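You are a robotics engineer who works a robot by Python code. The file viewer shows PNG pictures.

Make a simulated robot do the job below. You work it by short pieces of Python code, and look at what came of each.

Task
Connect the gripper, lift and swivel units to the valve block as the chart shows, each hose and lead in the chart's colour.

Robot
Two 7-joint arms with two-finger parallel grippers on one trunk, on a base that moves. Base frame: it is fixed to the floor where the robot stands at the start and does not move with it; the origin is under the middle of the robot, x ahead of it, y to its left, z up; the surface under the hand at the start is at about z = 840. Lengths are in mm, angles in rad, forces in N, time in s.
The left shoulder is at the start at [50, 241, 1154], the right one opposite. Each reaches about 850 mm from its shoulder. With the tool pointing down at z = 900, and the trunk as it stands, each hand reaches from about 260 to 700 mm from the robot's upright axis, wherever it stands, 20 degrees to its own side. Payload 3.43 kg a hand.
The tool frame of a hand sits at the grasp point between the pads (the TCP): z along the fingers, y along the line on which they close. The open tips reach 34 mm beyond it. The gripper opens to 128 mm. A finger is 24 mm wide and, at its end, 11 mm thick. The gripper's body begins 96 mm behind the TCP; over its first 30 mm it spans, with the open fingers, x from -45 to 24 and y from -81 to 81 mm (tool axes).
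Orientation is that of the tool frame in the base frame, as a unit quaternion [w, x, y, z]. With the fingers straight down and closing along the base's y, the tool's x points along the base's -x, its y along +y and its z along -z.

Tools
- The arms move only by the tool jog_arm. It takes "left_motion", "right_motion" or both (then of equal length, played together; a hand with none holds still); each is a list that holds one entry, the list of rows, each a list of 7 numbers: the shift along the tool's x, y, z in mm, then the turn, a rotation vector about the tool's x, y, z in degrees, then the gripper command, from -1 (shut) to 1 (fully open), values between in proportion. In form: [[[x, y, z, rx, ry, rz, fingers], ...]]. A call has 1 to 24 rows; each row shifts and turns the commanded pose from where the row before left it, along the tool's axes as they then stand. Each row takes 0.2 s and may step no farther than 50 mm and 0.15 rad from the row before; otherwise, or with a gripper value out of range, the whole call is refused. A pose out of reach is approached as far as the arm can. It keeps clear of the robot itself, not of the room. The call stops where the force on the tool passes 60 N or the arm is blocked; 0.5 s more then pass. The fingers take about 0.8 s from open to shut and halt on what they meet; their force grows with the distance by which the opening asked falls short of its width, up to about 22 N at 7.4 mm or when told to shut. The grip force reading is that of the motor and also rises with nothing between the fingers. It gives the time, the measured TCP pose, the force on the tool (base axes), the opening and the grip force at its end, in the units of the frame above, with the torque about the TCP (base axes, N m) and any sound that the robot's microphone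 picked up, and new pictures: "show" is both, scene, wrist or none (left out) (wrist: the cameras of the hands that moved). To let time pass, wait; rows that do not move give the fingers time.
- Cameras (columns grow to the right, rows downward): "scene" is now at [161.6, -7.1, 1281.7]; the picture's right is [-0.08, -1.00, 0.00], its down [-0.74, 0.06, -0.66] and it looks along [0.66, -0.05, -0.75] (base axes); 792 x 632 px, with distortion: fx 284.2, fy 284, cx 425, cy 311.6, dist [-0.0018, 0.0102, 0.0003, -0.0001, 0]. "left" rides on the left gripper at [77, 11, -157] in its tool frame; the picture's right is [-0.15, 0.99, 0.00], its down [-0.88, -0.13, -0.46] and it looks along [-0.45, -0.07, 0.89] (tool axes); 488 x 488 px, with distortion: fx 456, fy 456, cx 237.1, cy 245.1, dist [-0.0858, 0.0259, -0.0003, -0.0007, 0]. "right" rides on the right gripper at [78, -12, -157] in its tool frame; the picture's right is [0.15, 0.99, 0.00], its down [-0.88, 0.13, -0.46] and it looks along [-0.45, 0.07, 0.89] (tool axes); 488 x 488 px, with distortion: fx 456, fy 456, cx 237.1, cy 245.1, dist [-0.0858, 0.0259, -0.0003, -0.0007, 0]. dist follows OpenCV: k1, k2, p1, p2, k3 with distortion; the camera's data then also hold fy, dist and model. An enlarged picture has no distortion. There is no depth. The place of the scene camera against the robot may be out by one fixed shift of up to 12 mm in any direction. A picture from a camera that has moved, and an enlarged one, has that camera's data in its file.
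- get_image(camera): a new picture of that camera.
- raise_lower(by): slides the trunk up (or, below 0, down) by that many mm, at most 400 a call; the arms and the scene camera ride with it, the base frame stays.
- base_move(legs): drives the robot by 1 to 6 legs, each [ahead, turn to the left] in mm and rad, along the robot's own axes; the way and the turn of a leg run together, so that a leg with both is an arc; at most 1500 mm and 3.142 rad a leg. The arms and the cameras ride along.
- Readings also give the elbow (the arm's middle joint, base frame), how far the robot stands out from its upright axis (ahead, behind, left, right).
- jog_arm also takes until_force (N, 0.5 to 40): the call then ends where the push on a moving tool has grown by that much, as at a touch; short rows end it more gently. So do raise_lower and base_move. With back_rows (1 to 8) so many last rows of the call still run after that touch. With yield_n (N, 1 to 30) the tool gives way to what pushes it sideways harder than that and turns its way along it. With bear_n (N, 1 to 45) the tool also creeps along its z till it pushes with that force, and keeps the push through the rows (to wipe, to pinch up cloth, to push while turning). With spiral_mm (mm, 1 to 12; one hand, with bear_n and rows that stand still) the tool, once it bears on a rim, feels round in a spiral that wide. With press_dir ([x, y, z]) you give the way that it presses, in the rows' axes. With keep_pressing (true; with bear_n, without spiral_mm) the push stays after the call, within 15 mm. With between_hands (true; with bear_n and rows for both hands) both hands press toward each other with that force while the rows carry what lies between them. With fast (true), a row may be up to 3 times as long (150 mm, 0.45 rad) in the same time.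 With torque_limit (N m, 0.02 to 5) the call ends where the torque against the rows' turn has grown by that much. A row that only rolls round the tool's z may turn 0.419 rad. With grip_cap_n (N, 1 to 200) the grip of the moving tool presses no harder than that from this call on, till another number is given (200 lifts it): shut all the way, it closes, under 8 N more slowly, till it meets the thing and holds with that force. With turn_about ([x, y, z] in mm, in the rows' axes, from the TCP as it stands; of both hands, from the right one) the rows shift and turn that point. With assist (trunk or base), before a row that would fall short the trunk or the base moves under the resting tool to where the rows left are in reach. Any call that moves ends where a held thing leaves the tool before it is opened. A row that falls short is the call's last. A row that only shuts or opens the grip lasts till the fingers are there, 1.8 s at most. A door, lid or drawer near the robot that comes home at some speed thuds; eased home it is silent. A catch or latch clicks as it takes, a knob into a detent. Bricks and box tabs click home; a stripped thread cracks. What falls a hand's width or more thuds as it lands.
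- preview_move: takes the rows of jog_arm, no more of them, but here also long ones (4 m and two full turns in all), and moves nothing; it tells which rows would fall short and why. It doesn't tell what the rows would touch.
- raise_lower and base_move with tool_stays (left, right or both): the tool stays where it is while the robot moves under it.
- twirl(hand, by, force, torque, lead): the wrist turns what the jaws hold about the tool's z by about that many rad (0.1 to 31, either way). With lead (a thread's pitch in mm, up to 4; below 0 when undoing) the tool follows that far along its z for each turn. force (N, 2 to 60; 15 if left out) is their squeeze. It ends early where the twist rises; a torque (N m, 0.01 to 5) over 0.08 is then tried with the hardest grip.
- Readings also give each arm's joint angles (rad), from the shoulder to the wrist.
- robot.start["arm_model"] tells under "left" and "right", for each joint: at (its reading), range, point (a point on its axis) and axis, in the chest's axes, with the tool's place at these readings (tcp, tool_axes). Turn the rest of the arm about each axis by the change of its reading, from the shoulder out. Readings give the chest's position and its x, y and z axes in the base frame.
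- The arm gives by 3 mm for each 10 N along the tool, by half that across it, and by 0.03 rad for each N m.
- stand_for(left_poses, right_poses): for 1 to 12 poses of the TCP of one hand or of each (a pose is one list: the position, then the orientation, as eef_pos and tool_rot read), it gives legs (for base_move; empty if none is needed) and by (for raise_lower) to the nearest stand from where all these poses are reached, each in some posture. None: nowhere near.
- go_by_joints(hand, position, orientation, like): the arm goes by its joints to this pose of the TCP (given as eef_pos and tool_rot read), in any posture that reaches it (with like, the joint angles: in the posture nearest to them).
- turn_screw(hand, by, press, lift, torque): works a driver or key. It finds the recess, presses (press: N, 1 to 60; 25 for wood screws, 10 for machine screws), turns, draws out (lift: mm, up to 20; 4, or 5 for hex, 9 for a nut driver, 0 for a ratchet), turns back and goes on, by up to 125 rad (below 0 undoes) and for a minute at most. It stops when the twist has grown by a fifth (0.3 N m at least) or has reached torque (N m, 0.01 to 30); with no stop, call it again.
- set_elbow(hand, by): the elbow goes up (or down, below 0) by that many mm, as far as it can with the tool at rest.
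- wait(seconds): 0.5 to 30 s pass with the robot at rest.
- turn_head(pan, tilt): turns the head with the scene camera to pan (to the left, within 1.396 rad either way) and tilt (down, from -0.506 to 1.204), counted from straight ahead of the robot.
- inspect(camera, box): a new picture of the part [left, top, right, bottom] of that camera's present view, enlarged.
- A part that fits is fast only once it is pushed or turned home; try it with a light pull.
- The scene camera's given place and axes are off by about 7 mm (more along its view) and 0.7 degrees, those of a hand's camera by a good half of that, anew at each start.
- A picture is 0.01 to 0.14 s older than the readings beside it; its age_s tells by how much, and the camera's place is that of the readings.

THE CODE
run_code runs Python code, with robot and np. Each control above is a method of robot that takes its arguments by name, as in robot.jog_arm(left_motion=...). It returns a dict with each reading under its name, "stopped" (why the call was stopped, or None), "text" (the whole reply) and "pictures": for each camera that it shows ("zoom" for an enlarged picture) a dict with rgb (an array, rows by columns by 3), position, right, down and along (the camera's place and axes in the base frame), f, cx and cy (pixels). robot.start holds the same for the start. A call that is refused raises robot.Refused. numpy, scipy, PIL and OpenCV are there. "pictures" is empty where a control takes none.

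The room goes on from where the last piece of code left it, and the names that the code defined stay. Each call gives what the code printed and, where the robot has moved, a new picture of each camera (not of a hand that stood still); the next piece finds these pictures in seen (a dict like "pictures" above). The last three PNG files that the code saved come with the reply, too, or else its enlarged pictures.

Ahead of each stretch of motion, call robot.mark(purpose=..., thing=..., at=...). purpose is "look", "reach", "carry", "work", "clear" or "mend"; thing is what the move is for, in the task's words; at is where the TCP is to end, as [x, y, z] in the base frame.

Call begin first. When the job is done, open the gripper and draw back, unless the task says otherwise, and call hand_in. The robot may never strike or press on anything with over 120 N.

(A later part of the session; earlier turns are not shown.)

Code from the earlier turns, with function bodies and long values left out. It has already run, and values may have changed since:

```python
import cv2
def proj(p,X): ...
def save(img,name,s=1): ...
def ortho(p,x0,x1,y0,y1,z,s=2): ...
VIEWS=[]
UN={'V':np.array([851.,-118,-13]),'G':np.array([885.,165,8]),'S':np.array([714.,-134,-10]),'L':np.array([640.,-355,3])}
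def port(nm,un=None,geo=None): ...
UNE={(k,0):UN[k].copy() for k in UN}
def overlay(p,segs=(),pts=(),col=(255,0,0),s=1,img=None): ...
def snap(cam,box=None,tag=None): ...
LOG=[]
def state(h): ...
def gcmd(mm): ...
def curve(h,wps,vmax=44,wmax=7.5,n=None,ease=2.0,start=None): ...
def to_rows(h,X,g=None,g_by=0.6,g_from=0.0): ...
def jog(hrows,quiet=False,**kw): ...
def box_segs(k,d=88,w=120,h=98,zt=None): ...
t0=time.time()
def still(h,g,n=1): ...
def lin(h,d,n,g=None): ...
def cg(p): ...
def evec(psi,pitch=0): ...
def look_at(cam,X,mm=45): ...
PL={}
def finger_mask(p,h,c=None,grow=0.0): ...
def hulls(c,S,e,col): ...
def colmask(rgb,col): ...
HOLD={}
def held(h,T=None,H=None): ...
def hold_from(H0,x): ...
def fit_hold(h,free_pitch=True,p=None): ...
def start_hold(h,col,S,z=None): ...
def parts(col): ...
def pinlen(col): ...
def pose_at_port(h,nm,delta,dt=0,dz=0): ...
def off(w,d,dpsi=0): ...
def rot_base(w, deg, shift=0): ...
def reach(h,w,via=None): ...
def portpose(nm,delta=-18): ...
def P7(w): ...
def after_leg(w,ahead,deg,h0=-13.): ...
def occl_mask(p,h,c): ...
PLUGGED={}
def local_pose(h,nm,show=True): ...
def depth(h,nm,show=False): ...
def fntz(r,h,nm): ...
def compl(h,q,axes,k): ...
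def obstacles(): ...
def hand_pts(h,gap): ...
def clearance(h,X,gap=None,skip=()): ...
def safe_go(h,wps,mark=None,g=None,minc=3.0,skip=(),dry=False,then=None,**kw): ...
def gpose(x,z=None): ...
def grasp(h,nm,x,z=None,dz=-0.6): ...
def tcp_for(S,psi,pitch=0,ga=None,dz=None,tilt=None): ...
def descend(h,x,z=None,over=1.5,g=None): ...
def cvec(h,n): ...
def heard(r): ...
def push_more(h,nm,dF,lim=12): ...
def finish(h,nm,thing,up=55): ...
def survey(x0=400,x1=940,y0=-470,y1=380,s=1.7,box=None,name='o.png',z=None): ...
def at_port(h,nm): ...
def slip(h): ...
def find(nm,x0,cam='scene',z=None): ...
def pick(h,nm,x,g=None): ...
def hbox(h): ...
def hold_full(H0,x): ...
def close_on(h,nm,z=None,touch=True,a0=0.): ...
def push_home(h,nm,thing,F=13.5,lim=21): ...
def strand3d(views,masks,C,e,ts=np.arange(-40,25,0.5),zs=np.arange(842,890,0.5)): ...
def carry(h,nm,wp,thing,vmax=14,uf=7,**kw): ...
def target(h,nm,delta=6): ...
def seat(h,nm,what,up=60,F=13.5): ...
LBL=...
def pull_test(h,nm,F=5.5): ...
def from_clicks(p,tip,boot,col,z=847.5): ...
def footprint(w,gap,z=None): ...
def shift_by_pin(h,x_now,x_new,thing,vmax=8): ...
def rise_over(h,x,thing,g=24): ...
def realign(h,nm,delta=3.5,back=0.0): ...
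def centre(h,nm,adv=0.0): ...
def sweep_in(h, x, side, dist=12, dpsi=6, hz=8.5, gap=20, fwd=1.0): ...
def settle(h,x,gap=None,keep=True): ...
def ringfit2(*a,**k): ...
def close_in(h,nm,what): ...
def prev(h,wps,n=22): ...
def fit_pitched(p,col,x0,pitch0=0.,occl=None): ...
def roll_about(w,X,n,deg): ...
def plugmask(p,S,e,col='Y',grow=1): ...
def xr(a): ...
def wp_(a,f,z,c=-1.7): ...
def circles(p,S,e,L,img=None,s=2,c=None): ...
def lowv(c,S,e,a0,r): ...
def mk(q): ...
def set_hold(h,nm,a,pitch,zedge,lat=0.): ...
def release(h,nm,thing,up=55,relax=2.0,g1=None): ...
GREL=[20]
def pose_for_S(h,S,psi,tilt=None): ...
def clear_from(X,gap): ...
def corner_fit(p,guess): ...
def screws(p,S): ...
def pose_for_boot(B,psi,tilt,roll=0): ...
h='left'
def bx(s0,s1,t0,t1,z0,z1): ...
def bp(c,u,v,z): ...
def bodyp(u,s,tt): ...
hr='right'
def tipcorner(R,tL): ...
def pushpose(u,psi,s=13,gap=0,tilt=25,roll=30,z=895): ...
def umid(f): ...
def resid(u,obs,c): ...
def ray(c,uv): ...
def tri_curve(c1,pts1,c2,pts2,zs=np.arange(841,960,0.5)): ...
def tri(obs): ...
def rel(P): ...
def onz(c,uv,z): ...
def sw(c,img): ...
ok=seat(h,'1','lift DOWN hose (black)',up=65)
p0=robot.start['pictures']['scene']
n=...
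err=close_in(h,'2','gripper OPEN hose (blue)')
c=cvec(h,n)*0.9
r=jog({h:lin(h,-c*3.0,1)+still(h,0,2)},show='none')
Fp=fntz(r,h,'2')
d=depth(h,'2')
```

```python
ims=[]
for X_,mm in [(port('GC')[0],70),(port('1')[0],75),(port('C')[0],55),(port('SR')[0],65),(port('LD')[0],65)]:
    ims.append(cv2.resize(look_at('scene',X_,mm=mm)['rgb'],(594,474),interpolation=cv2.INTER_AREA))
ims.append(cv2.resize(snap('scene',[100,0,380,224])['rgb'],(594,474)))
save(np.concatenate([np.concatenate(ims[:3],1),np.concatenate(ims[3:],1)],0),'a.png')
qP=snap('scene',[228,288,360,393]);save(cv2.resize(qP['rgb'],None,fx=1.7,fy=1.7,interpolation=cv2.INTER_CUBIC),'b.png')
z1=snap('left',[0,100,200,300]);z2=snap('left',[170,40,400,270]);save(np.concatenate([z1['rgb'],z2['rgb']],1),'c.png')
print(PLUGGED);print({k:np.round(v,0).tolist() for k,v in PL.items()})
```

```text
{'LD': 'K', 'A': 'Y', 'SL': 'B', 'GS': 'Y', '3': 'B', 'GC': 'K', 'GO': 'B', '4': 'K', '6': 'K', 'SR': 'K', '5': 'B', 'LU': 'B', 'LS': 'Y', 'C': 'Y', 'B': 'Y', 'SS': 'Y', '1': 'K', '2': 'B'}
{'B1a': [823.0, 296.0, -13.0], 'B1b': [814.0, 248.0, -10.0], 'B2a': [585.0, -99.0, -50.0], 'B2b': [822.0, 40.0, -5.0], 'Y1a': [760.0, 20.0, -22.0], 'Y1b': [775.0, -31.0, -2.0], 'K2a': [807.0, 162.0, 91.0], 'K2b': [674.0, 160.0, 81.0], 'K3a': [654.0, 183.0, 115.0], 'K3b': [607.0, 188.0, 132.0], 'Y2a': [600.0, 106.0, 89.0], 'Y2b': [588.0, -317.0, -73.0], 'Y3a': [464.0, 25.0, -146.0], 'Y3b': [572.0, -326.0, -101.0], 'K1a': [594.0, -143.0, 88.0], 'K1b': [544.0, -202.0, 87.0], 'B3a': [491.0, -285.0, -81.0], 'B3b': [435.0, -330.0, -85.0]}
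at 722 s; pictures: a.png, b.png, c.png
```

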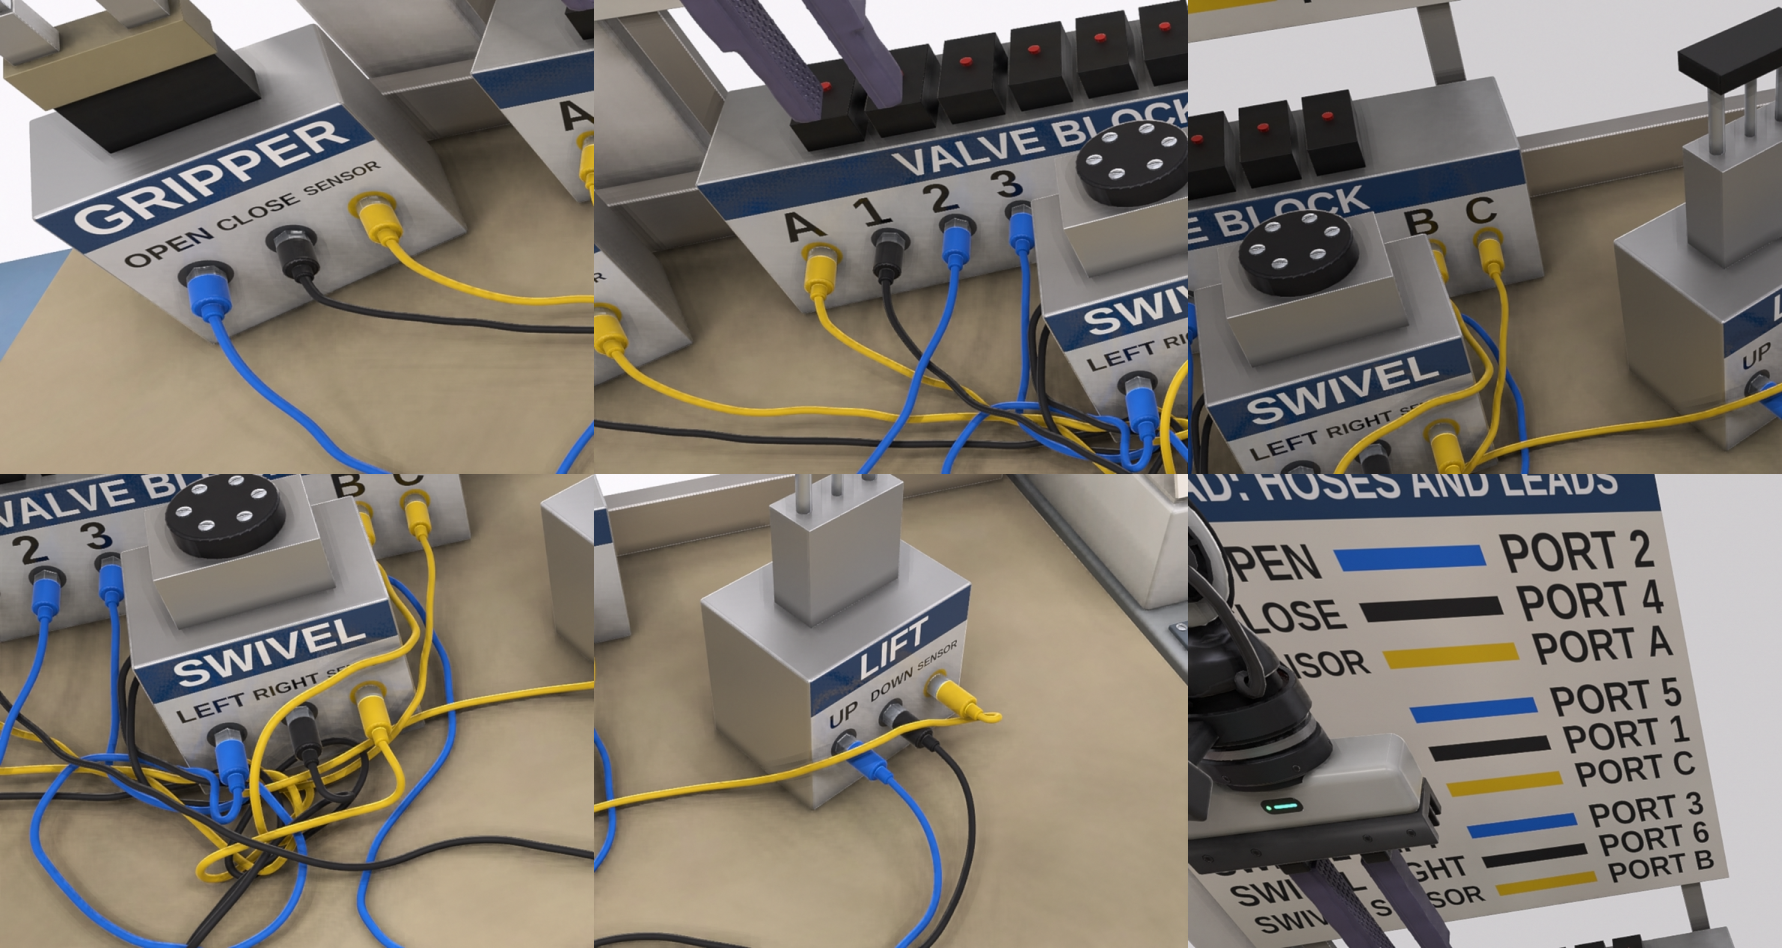

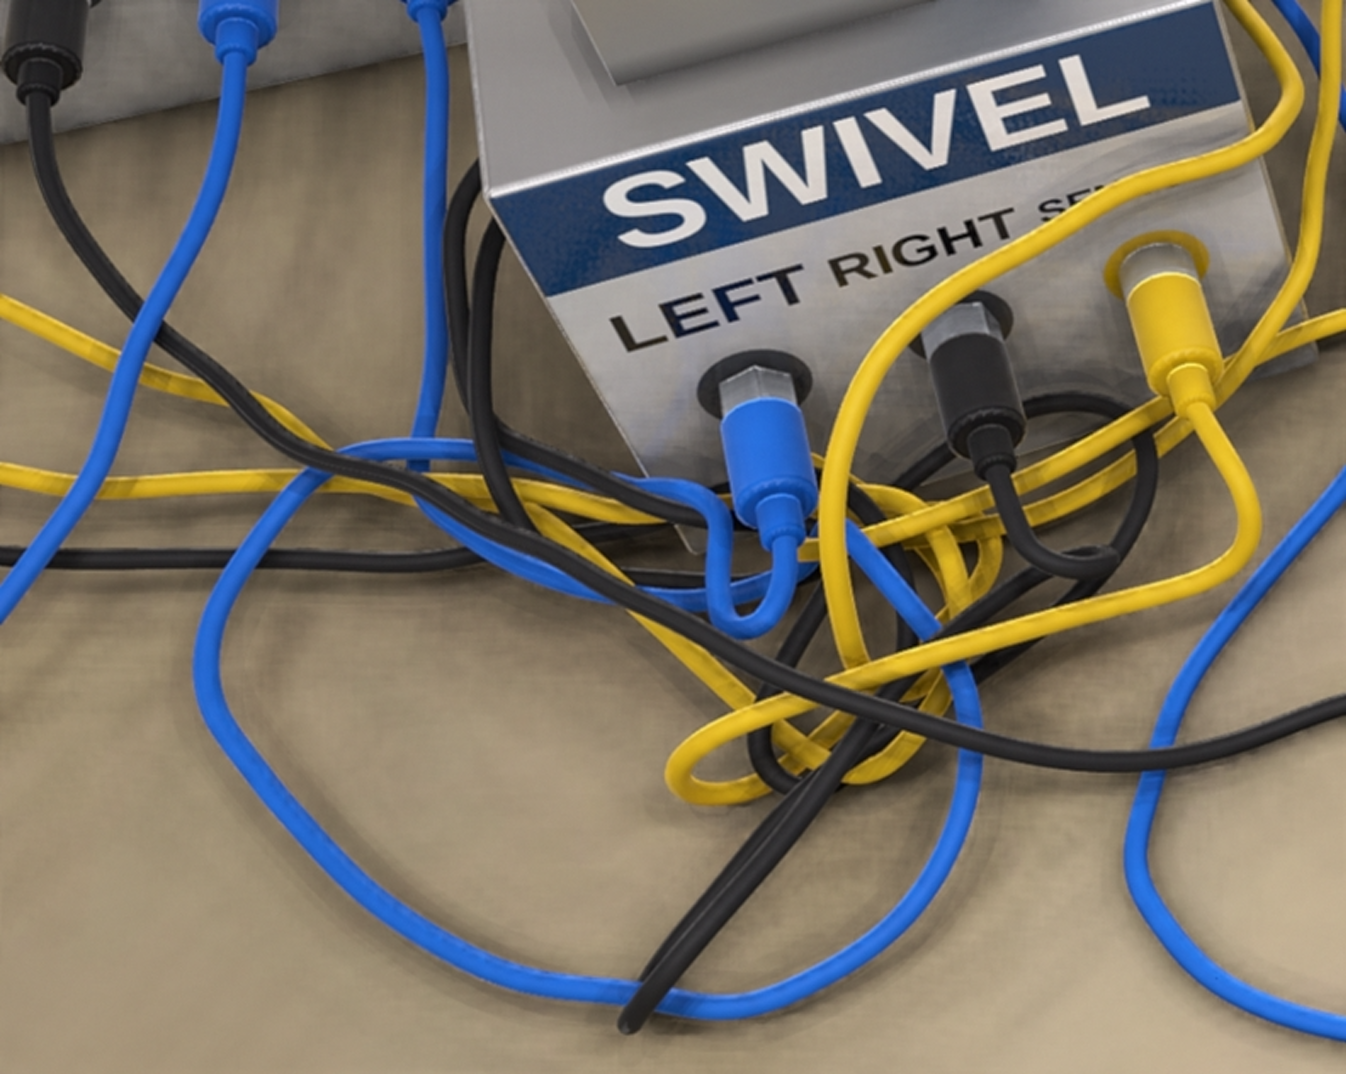

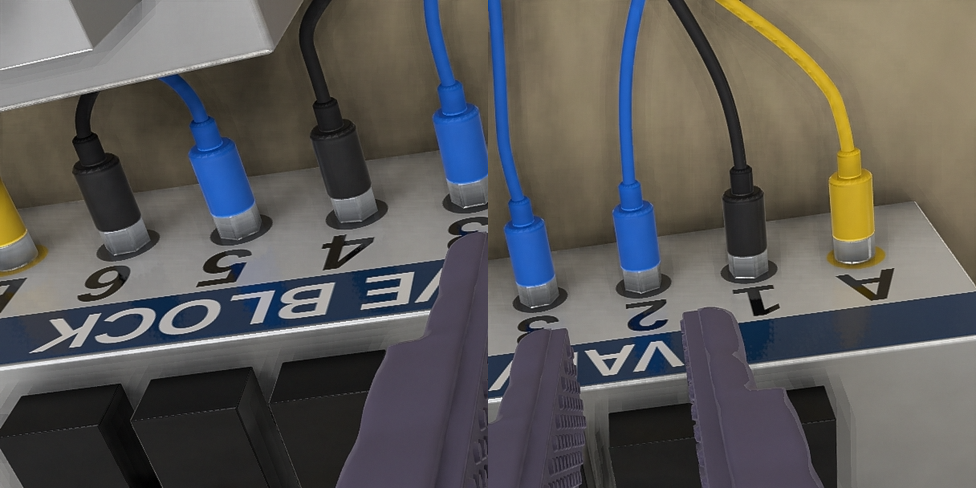

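```python
ks=[k for k in (VIEWS.keys() if isinstance(VIEWS,dict) else range(len(VIEWS))) if VIEWS[k].get('rgb') is not None]
print(len(ks))
for k in ks[:25]:
    v=VIEWS[k];print(k,v.get('cam'),v.get('tag'),round(v['f']),v['rgb'].shape,np.round(v['position']))
import os,glob;fs=sorted(glob.glob('*.png'),key=os.path.getmtime);print(len(fs),fs[:40])
```

```text
946
0 scene s0 1706 (632, 792, 3) [ 162.   -7. 1282.]
1 scene s0 1705 (632, 792, 3) [ 162.   -7. 1282.]
2 scene s0 1709 (632, 792, 3) [ 162.   -7. 1282.]
3 right s0 1283 (488, 488, 3) [ 348. -124. 1367.]
4 scene s1 1711 (632, 792, 3) [ 367.  -97. 1282.]
5 scene s1 1250 (632, 792, 3) [ 367.  -97. 1282.]
6 scene s1 1706 (632, 792, 3) [ 367.  -97. 1282.]
7 right s1 1093 (488, 488, 3) [ 523. -253. 1365.]
8 right s1 1357 (488, 488, 3) [ 523. -253. 1365.]
9 left s1 1099 (488, 488, 3) [ 643.   90. 1330.]
10 left s1 1817 (488, 488, 3) [ 643.   90. 1330.]
11 left s1 1522 (488, 488, 3) [ 643.   90. 1330.]
12 left s1 1765 (488, 488, 3) [ 643.   90. 1330.]
13 left s1 1788 (488, 488, 3) [ 643.   90. 1330.]
14 right s1 1765 (488, 488, 3) [ 523. -253. 1365.]
15 right s1 1782 (488, 488, 3) [ 523. -253. 1365.]
16 scene s1 284 (632, 792, 3) [ 367.  -97. 1282.]
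17 left s2 456 (488, 488, 3) [ 726. -229. 1165.]
18 left s2 1313 (488, 488, 3) [ 726. -229. 1165.]
19 left s2 1561 (488, 488, 3) [ 726. -229. 1165.]
20 left s2 1447 (488, 488, 3) [ 726. -229. 1165.]
21 scene s4 2047 (632, 792, 3) [ 366.  -96. 1282.]
22 scene s5 2047 (632, 792, 3) [ 369.  -97. 1282.]
23 scene s6 2047 (632, 792, 3) [ 369.  -97. 1282.]
24 left s6 1307 (488, 488, 3) [ 681. -215. 1069.]
13 ['v0.png', 'v10.png', 'v11.png', 'f.png', 'm.png', 'z3.png', 'z2.png', 'z.png', 's.png', 'o.png', 'a.png', 'b.png', 'c.png']
at 722 s; pictures: none, as the robot has not moved
```

```python
save(cv2.resize(VIEWS[5]['rgb'],None,fx=1.8,fy=1.8,interpolation=cv2.INTER_CUBIC),'a.png')
save(np.concatenate([np.concatenate([cv2.resize(VIEWS[k]['rgb'],(792,632)) for k in r_],1) for r_ in ((0,1),(2,4))],0),'b.png')
save(np.concatenate([np.concatenate([VIEWS[k]['rgb'] for k in r_],1) for r_ in ((7,8,9,10),(11,12,13,14))],0),'c.png')
```

```text
at 722 s; pictures: a.png, b.png, c.png
```

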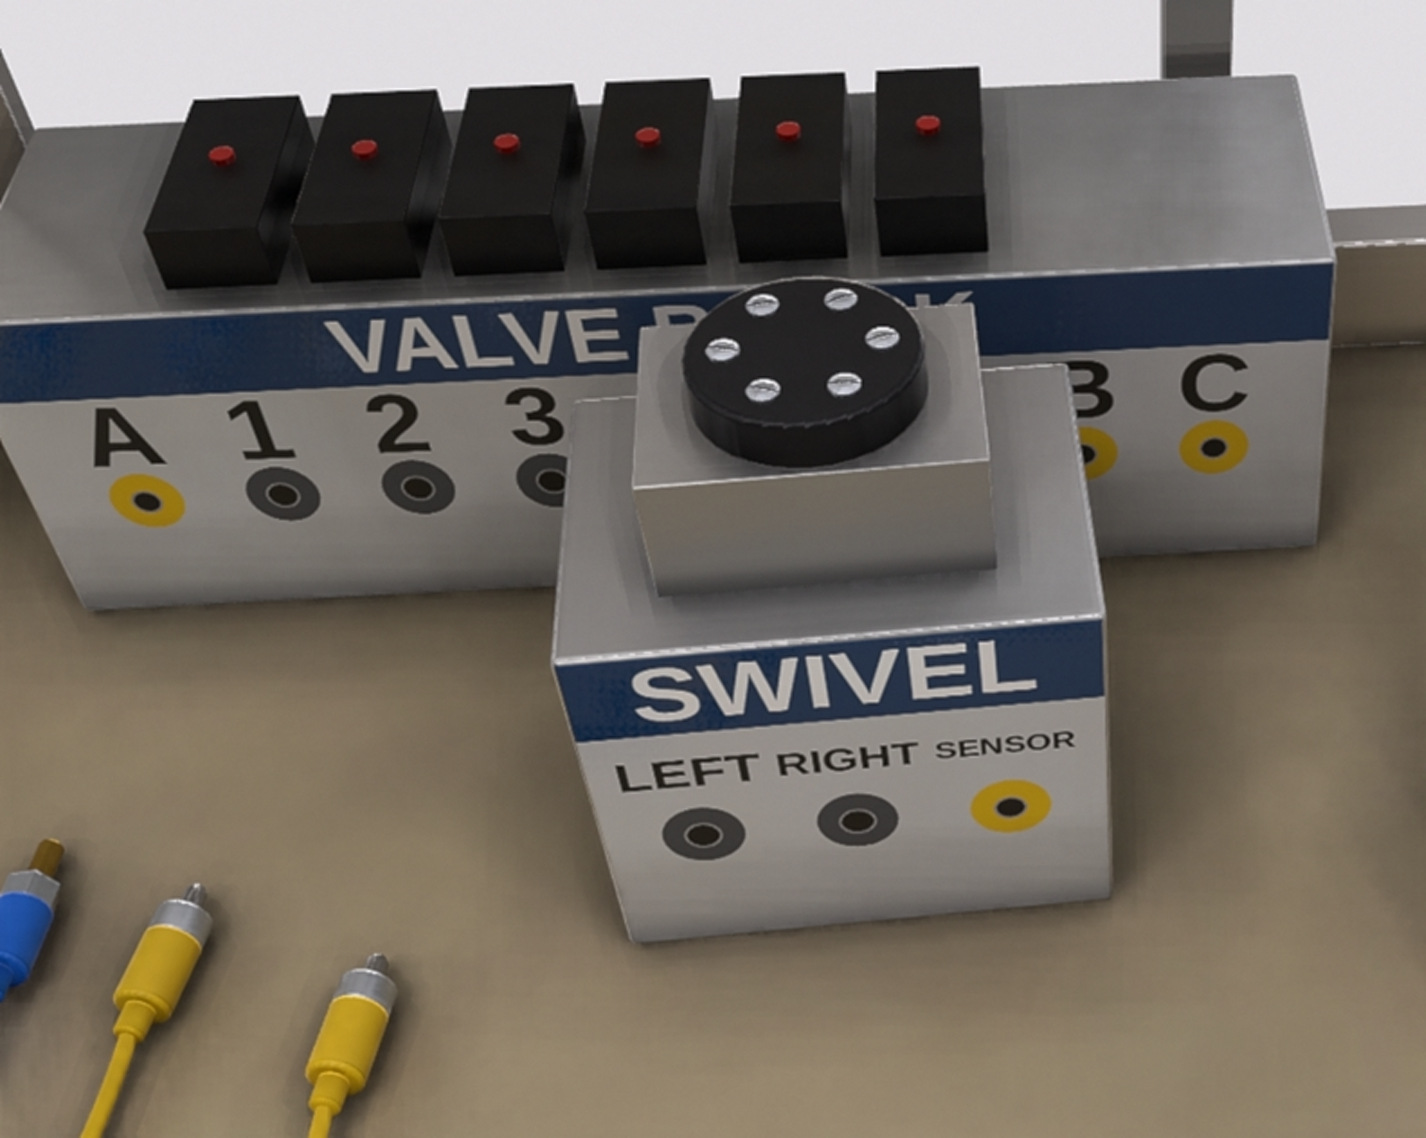

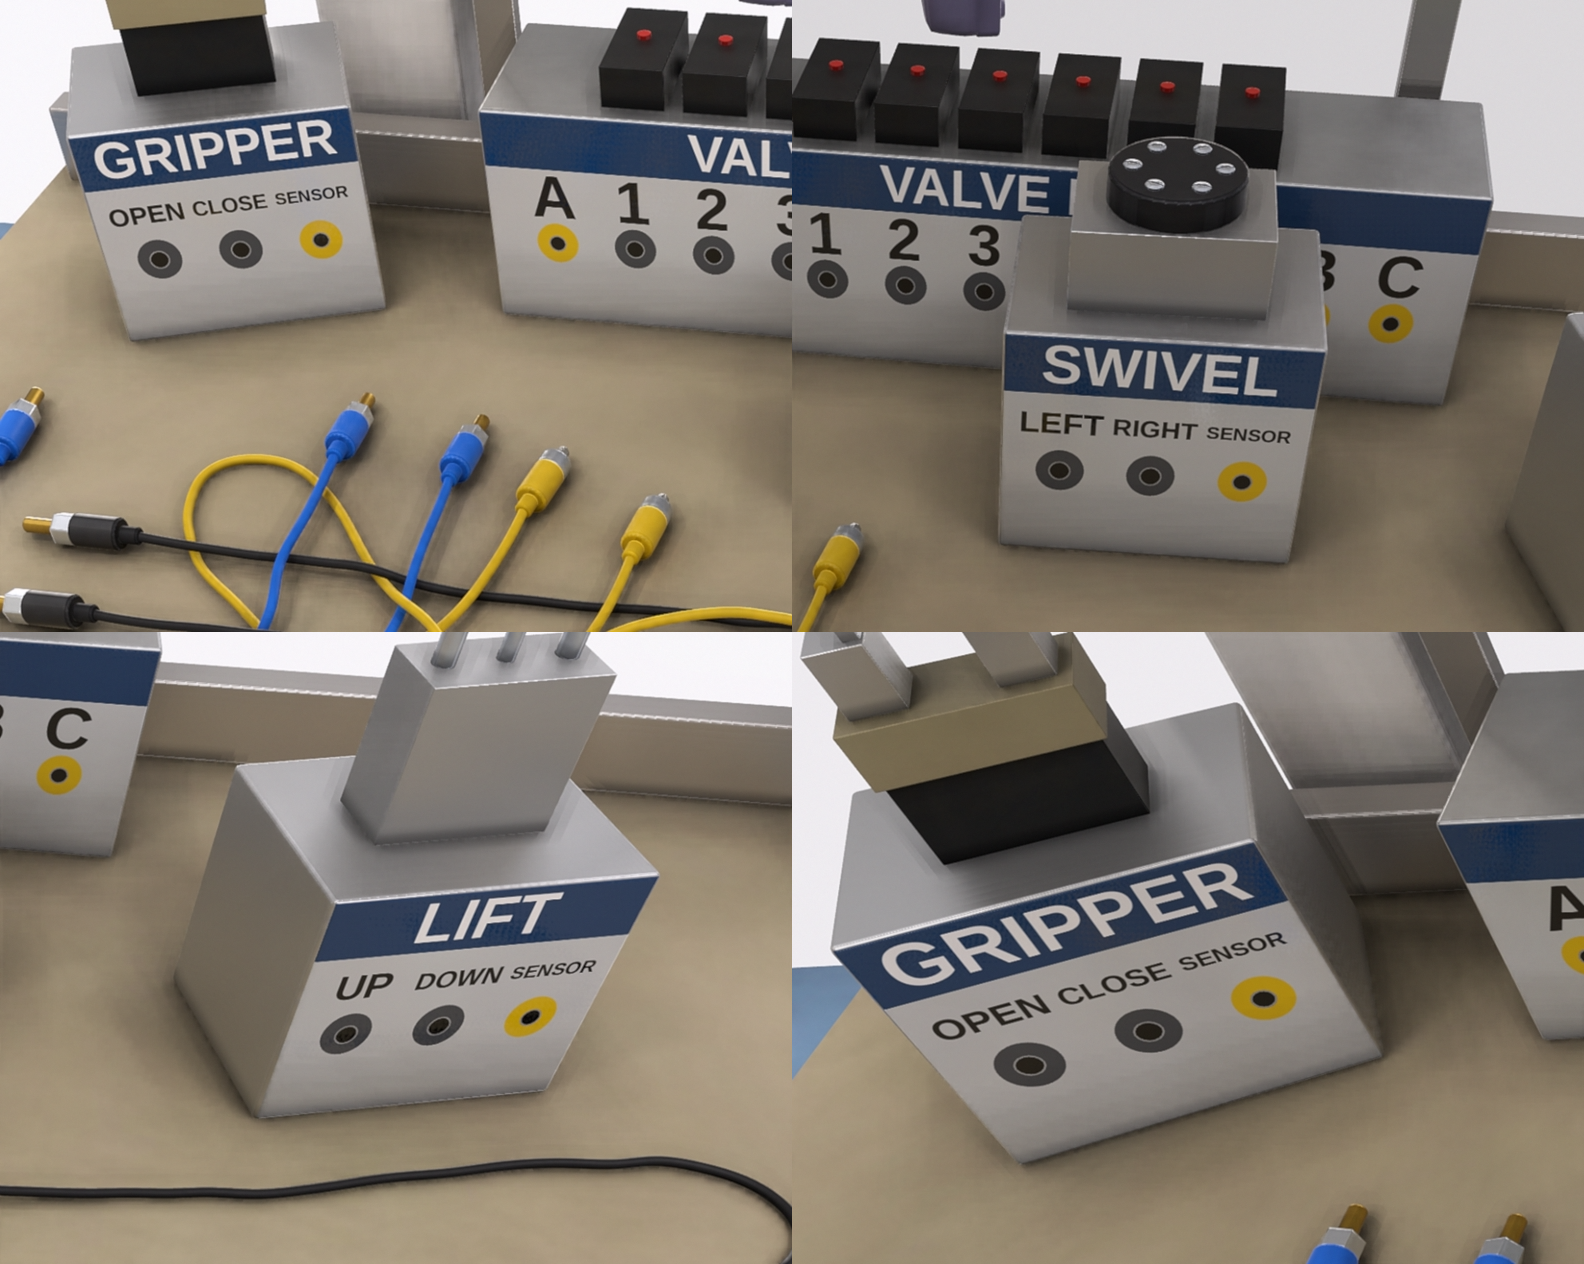

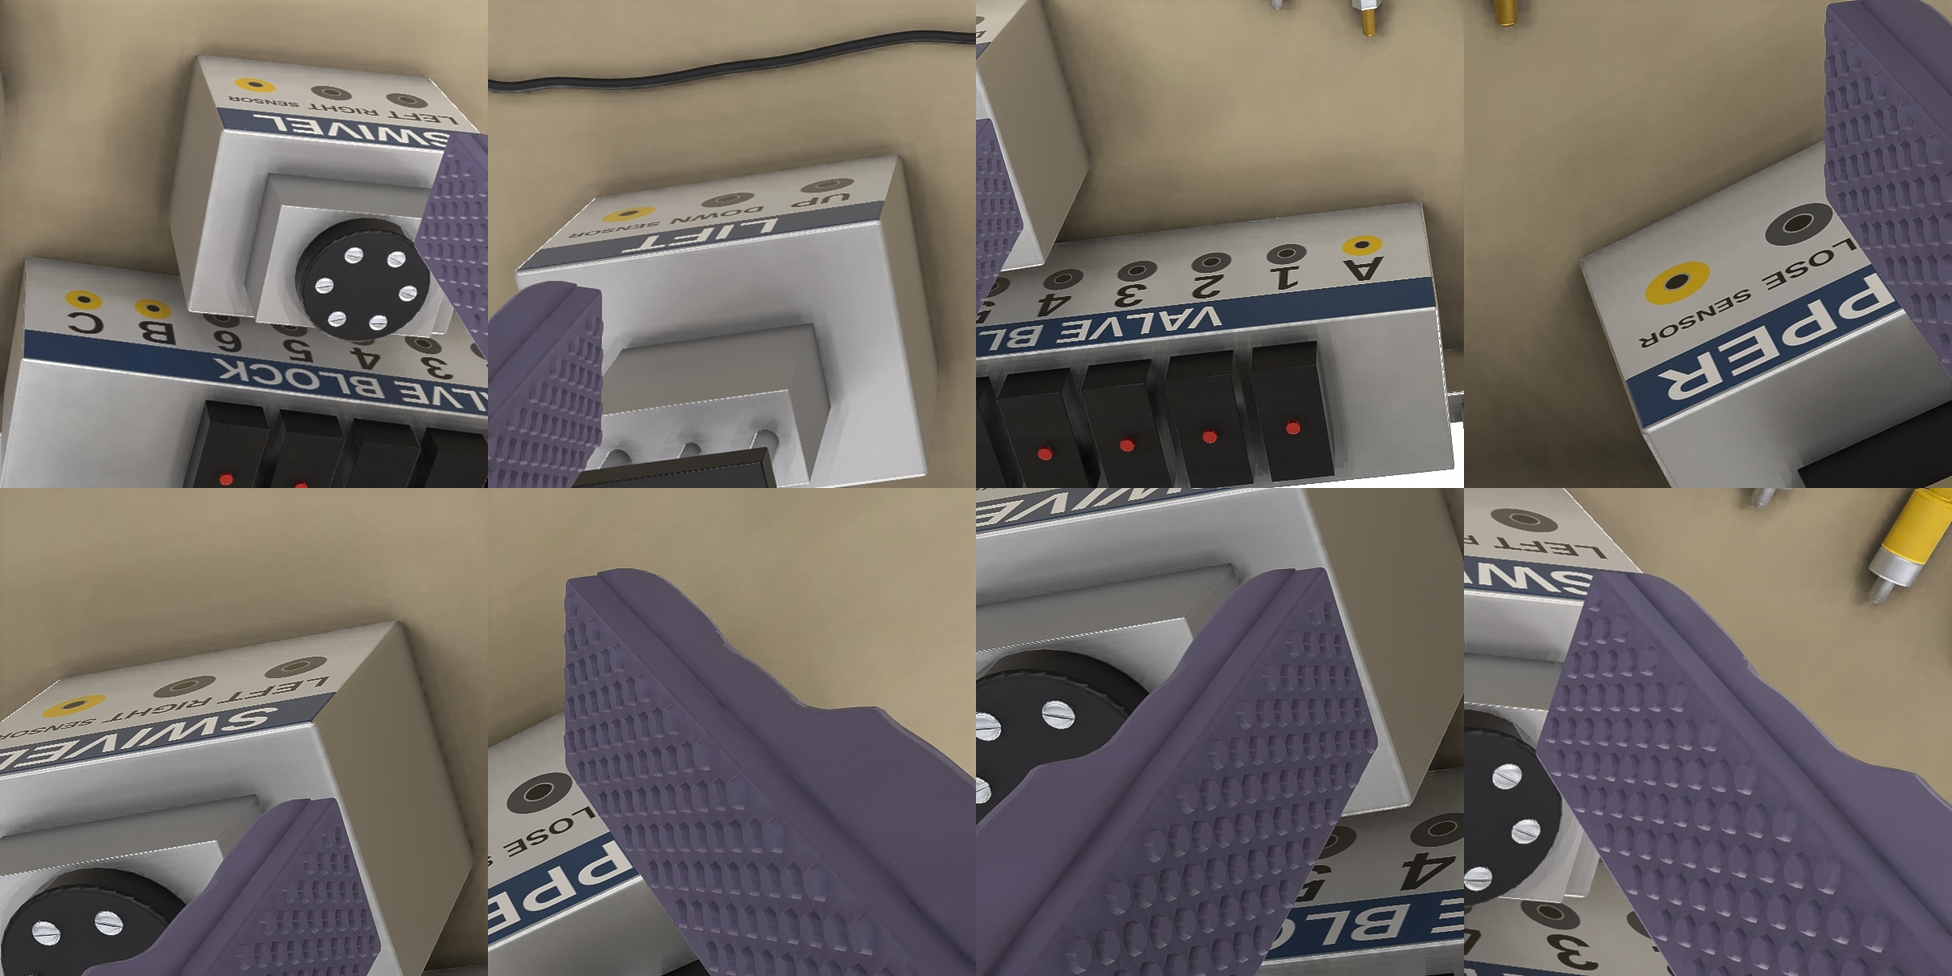

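```python
save(cv2.resize(p0['rgb'][230:390,255:475],None,fx=6.5,fy=6.5,interpolation=cv2.INTER_CUBIC),'a.png')
# grips and releases from the log
prevg=None
for hh,S_,C_,rw in LOG:
    if hh!='left': continue
    g=S_['left_finger_gap'];held_=(11<g<15) and S_['left_grasp_force']>10
    if held_ and not prevg: a0=np.round(C_[0]);t0=S_.get('time')
    if prevg and not held_:
        near=min(PLUGGED,key=lambda m:np.linalg.norm((port(m)[0]-port(m)[1]*23)[:2]-last[:2]));print(t0,'grip at',a0,'-> let go at',np.round(last),near if last[2]>900 else 'table')
    if held_: last=C_[0]
    prevg=held_
```

```text
20.1 grip at [ 594. -169.  876.] -> let go at [ 603. -365.  909.] LD
38.3 grip at [734.  26. 877.] -> let go at [734.  26. 877.] table
65.6 grip at [742.  26. 876.] -> let go at [857.  17. 908.] A
100.9 grip at [819. 109. 876.] -> let go at [555. -77. 883.] table
116.2 grip at [566. -80. 875.] -> let go at [639. -92. 907.] SL
142.6 grip at [754. -29. 875.] -> let go at [868. 117. 909.] GS
166.3 grip at [800.  43. 876.] -> let go at [828. -87. 908.] 3
189.0 grip at [808. 142. 876.] -> let go at [865. 152. 908.] GC
203.2 grip at [792. 251. 875.] -> let go at [857. 188. 908.] GO
227.6 grip at [672. 140. 876.] -> let go at [ 822. -124.  909.] 4
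286.2 grip at [666. 165. 876.] -> let go at [ 804. -192.  908.] 6
322.8 grip at [620. 170. 876.] -> let go at [ 643. -130.  906.] SR
351.7 grip at [ 486. -264.  875.] -> let go at [ 814. -158.  908.] 5
373.9 grip at [ 433. -306.  875.] -> let go at [ 602. -329.  908.] LU
393.8 grip at [567.  13. 875.] -> let go at [ 608. -395.  903.] LS
435.7 grip at [561. -31. 875.] -> let go at [ 576. -278.  875.] table
492.2 grip at [ 573. -303.  876.] -> let go at [ 789. -260.  908.] C
520.3 grip at [585. 147. 875.] -> let go at [ 575. -294.  898.] table
571.2 grip at [ 580. -296.  875.] -> let go at [ 794. -227.  908.] B
641.3 grip at [600.  84. 875.] -> let go at [ 650. -177.  909.] SS
670.0 grip at [ 543. -225.  876.] -> let go at [847. -18. 908.] 1
708.3 grip at [802. 300. 875.] -> let go at [839. -53. 909.] 2
at 722 s; pictures: a.png
```

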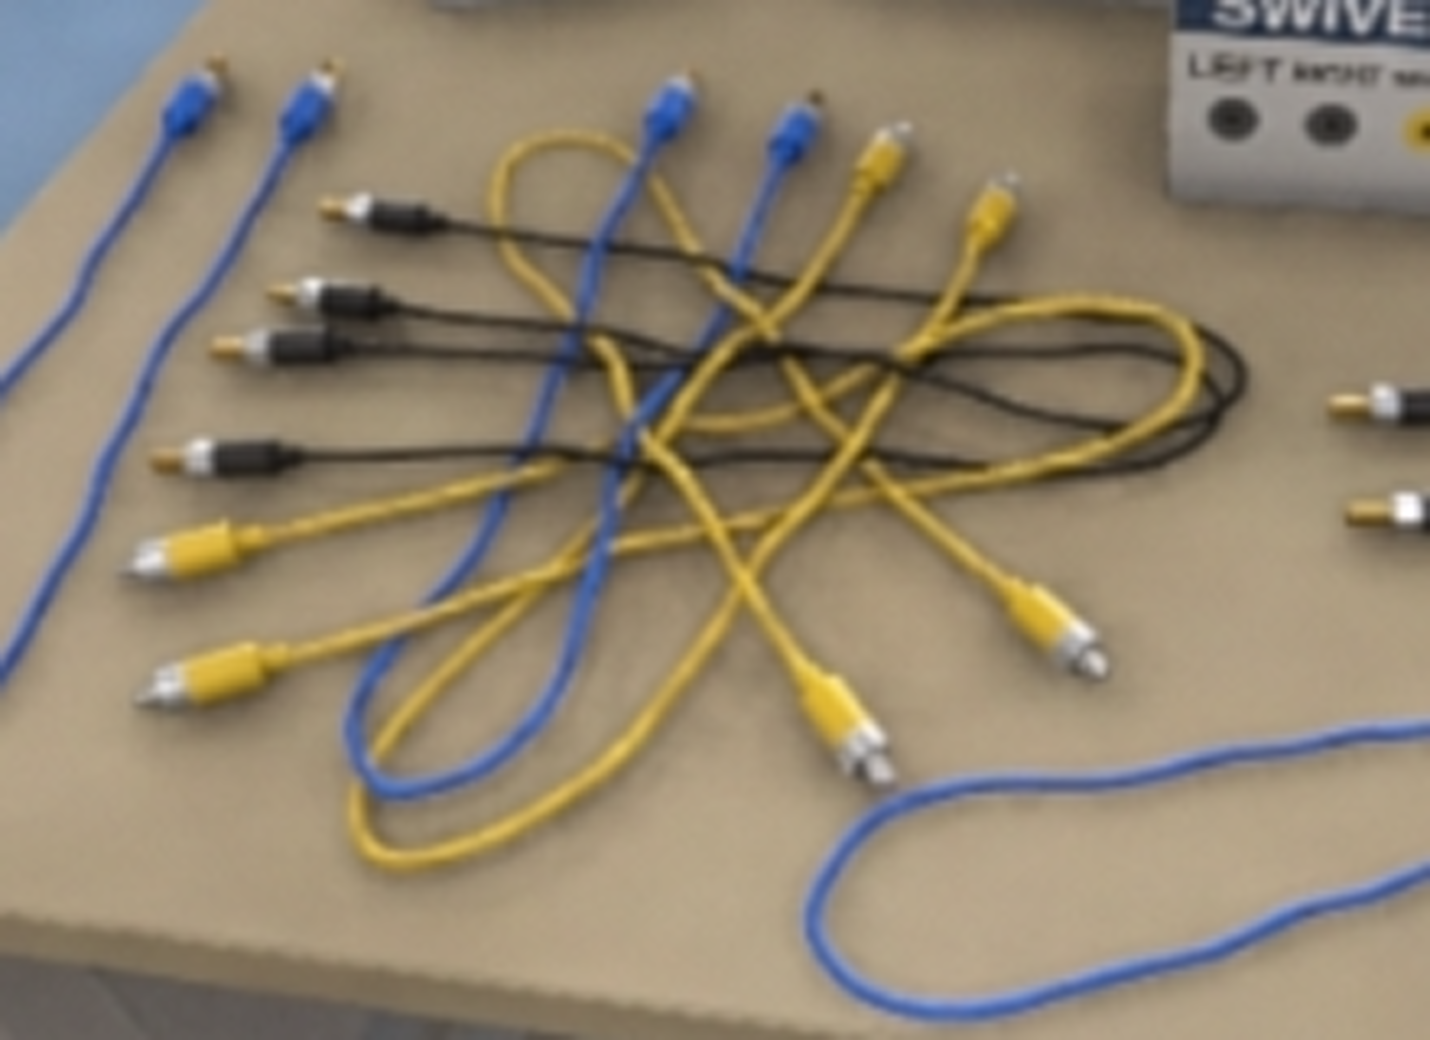

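```python
Xq=np.array([660,20,845.]);cand=[]
for k in ks[:330]:
    v=VIEWS[k]
    try: c=cg(v)
    except Exception: continue
    dd=(Xq-c['position'])@c['along']
    if dd<=0: continue
    uv=proj(c,Xq);H_,W_=v['rgb'].shape[:2]
    if 40<uv[0]<W_-40 and 40<uv[1]<H_-40: cand.append((k,v['cam'],v['tag'],round(v['f']/dd,2)))
print(cand)
```

```text
[(16, 'scene', 's1', np.float64(0.58)), (17, 'left', 's2', np.float64(1.18)), (25, 'scene', 's6', np.float64(0.58)), (26, 'scene', 's6', np.float64(0.58)), (28, 'scene', 's6', np.float64(0.58)), (30, 'scene', 's6', np.float64(0.58)), (31, 'scene', 's6', np.float64(2.78)), (32, 'scene', 's6', np.float64(0.58)), (33, 'scene', 's6', np.float64(2.78)), (34, 'scene', 's6', np.float64(0.58)), (35, 'scene', 's6', np.float64(2.78)), (36, 'scene', 's6', np.float64(0.58)), (37, 'scene', 's6', np.float64(2.78)), (38, 'scene', 's6', np.float64(0.58)), (40, 'scene', 's6', np.float64(0.58)), (42, 'scene', 's6', np.float64(0.58)), (44, 'scene', 's6', np.float64(0.58)), (46, 'scene', 's6', np.float64(0.58)), (48, 'scene', 's6', np.float64(0.58)), (50, 'scene', 's6', np.float64(0.58)), (52, 'scene', 's6', np.float64(0.58)), (54, 'scene', 's6', np.float64(0.58)), (56, 'scene', 's6', np.float64(0.58)), (58, 'scene', 's6', np.float64(0.58)), (60, 'scene', 's6', np.float64(0.58)), (66, 'scene', 's7', np.float64(0.58)), (68, 'left', 's8', np.float64(1.24)), (70, 'left', 's8', np.float64(1.24)), (72, 'left', 's9', np.float64(1.37)), (74, 'scene', 's9', np.float64(0.58)), (76, 'left', 's10', np.float64(1.37)), (83, 'scene', 's13', np.float64(0.59)), (89, 'scene', 's13', np.float64(0.59)), (96, 'scene', 's14', np.float64(0.59)), (119, 'scene', 's20', np.float64(1.62)), (120, 'scene', 's20', np.float64(2.86)), (121, 'scene', 's20', np.float64(0.59)), (122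, 'scene', 's20', np.float64(2.81)), (123, 'scene', 's20', np.float64(0.59)), (124, 'scene', 's20', np.float64(2.81)), (125, 'scene', 's20', np.float64(0.59)), (126, 'scene', 's20', np.float64(2.82)), (127, 'scene', 's20', np.float64(0.59)), (128, 'scene', 's20', np.float64(2.81)), (129, 'scene', 's20', np.float64(0.59)), (131, 'scene', 's20', np.float64(0.59)), (133, 'scene', 's20', np.float64(0.59)), (135, 'scene', 's20', np.float64(0.59)), (137, 'scene', 's20', np.float64(0.59)), (138, 'scene', 's20', np.float64(2.81)), (139, 'left', 's21', np.float64(2.4)), (141, 'left', 's21', np.float64(2.4)), (163, 'scene', 's28', np.float64(0.59)), (164, 'scene', 's28', np.float64(1.67)), (165, 'scene', 's28', np.float64(1.66)), (168, 'scene', 's28', np.float64(0.59)), (169, 'scene', 's28', np.float64(2.81)), (180, 'scene', 's32', np.float64(1.49)), (202, 'scene', 's40', np.float64(0.59)), (203, 'scene', 's40', np.float64(1.67)), (204, 'scene', 's40', np.float64(1.67)), (208, 'scene', 's40', np.float64(3.54)), (209, 'left', 's40', np.float64(3.65)), (210, 'scene', 's40', np.float64(0.59)), (211, 'scene', 's40', np.float64(2.82)), (230, 'scene', 's47', np.float64(0.59)), (231, 'scene', 's47', np.float64(1.68)), (232, 'scene', 's47', np.float64(1.67)), (235, 'scene', 's47', np.float64(0.59)), (236, 'scene', 's47', np.float64(2.82)), (269, 'scene', 's54', np.float64(0.59)), (270, 'scene', 's54', np.float64(1.67)), (271, 'scene', 's54', np.float64(1.66)), (274, 'scene', 's54', np.float64(0.59)), (291, 'scene', 's62', np.float64(0.58)), (292, 'scene', 's62', np.float64(1.66)), (293, 'scene', 's62', np.float64(1.66)), (311, 'scene', 's69', np.float64(0.59)), (312, 'scene', 's69', np.float64(1.68)), (313, 'scene', 's69', np.float64(1.67)), (316, 'scene', 's69', np.float64(0.59)), (318,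 'scene', 's69', np.float64(0.59)), (327, 'scene', 's74', np.float64(2.91))]
at 722 s; pictures: none, as the robot has not moved
```

```python
tiles=[]
for k in (31,120,169,211,236,312):
    v=VIEWS[k];c=dict(cg(v));c['rgb']=v['rgb']
    o=ortho(c,560,780,-180,210,845,2.2).copy();cv2.putText(o,v['tag'],(6,26),0,0.9,(255,255,255),2);tiles.append(o)
save(np.concatenate([np.concatenate(tiles[i:i+2],1) for i in(0,2,4)],0),'a.png')
save(np.concatenate([cv2.resize(VIEWS[k]['rgb'],(732,732),interpolation=cv2.INTER_CUBIC) for k in(139,209)],1),'b.png')
```

```text
at 722 s; pictures: a.png, b.png
```

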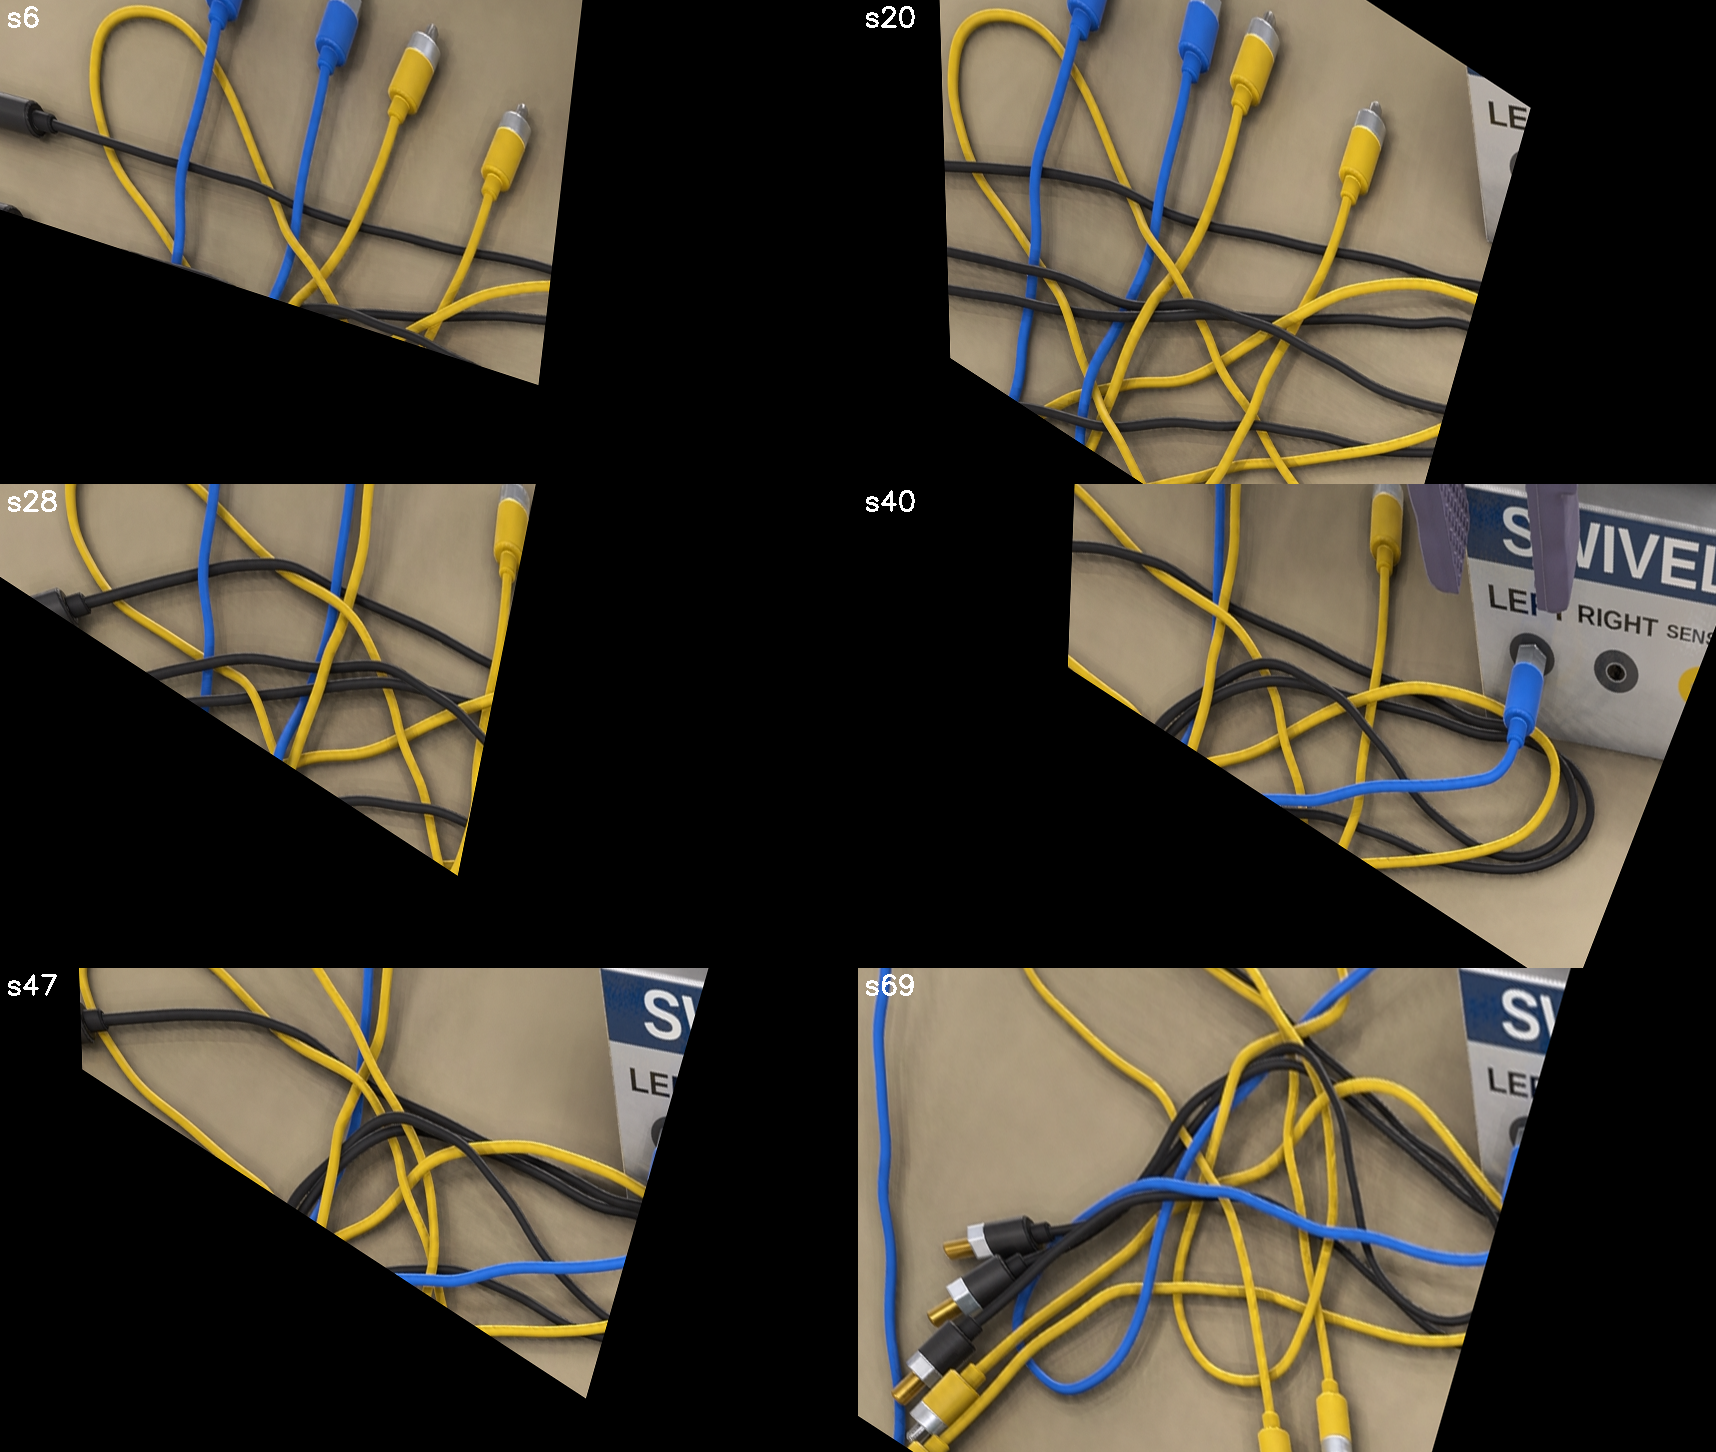

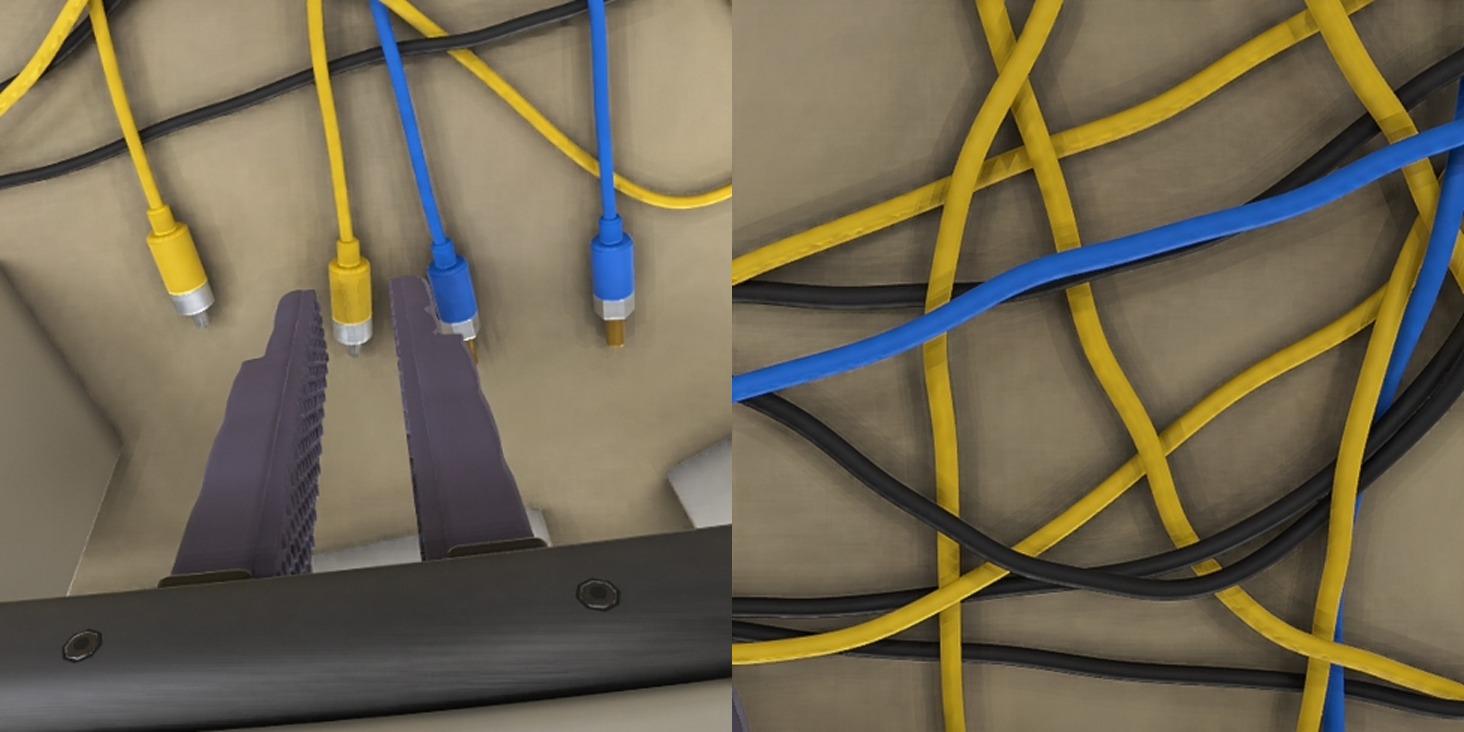

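```python
st=state(h)
W=[np.r_[740,-20,1060,-14,8,0],np.r_[500,130,1080,-14,8,0]]
X=curve(h,W);print(clearance(h,X,90))
rl=to_rows(h,X,100,0.9,0.15);N=len(rl)
rr=[[0,0,0,0,0,0,gcmd(28+(100-28)*min(1,(i+1)/(N*0.8)))] for i in range(N)]
t_=robot.preview_move(left_motion=[rl],right_motion=[rr])['text'];print(t_)
if 'every row' in t_:
    robot.mark(purpose='clear',thing='connected valve block and units',at=[float(v) for v in X[-1][:3]])
    r=jog({h:rl,hr:rr},show='none')
    q=look_at('scene',[740,-120,870],mm=330);c=cg(q)
    UN_now={k:UN[k].copy() for k in UN};segs=[]
    for k in 'GSL': segs+=box_segs(k,d=90,h=100)
    segs+=box_segs('V',d=90,w=350,h=100)
    save(cv2.resize(overlay(c,segs,img=q['rgb']),None,fx=1.7,fy=1.7,interpolation=cv2.INTER_CUBIC),'a.png')
    for k in 'VGSL':
        a,b=UNE[(k,0)],UN[k];print(k,'shift',np.linalg.norm(bodyp(a,45,0)-bodyp(b,45,0)).round(1),'turn',round(b[2]-a[2],1))
```

```text
{}
every row is in reach
left t 724.4 stop: None state [ 503.1  133.6 1082.1  -13.8    8.    -0.1] F [-0.6, 0.4, 0.3]  gap 100.4 0.1 q [ 2.17  1.48 -1.33  2.51 -0.96  1.96 -1.75] chest z 1153.6
    ["left joints allow a turn about the tool's z of: [0.0, 0.0]", "right joints allow a turn about the tool's z of: [4.712, -1.047]"]
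right t 724.4 stop: None state [ 330.5 -577.8 1061.8  -64.3   19.2    0.8] F [0.1, 0.0, 0.6]  gap 99.6 0.2 q [ 2.41  1.32 -2.04  2.08 -1.56  1.69 -1.82] chest z 1153.6
    ["left joints allow a turn about the tool's z of: [0.0, 0.0]", "right joints allow a turn about the tool's z of: [4.712, -1.047]"]
V shift 0.0 turn 0.0
G shift 0.0 turn 0.0
S shift 28.8 turn 1.1
L shift 17.4 turn 6.7
at 724 s; pictures: scene, right, left, a.png
```

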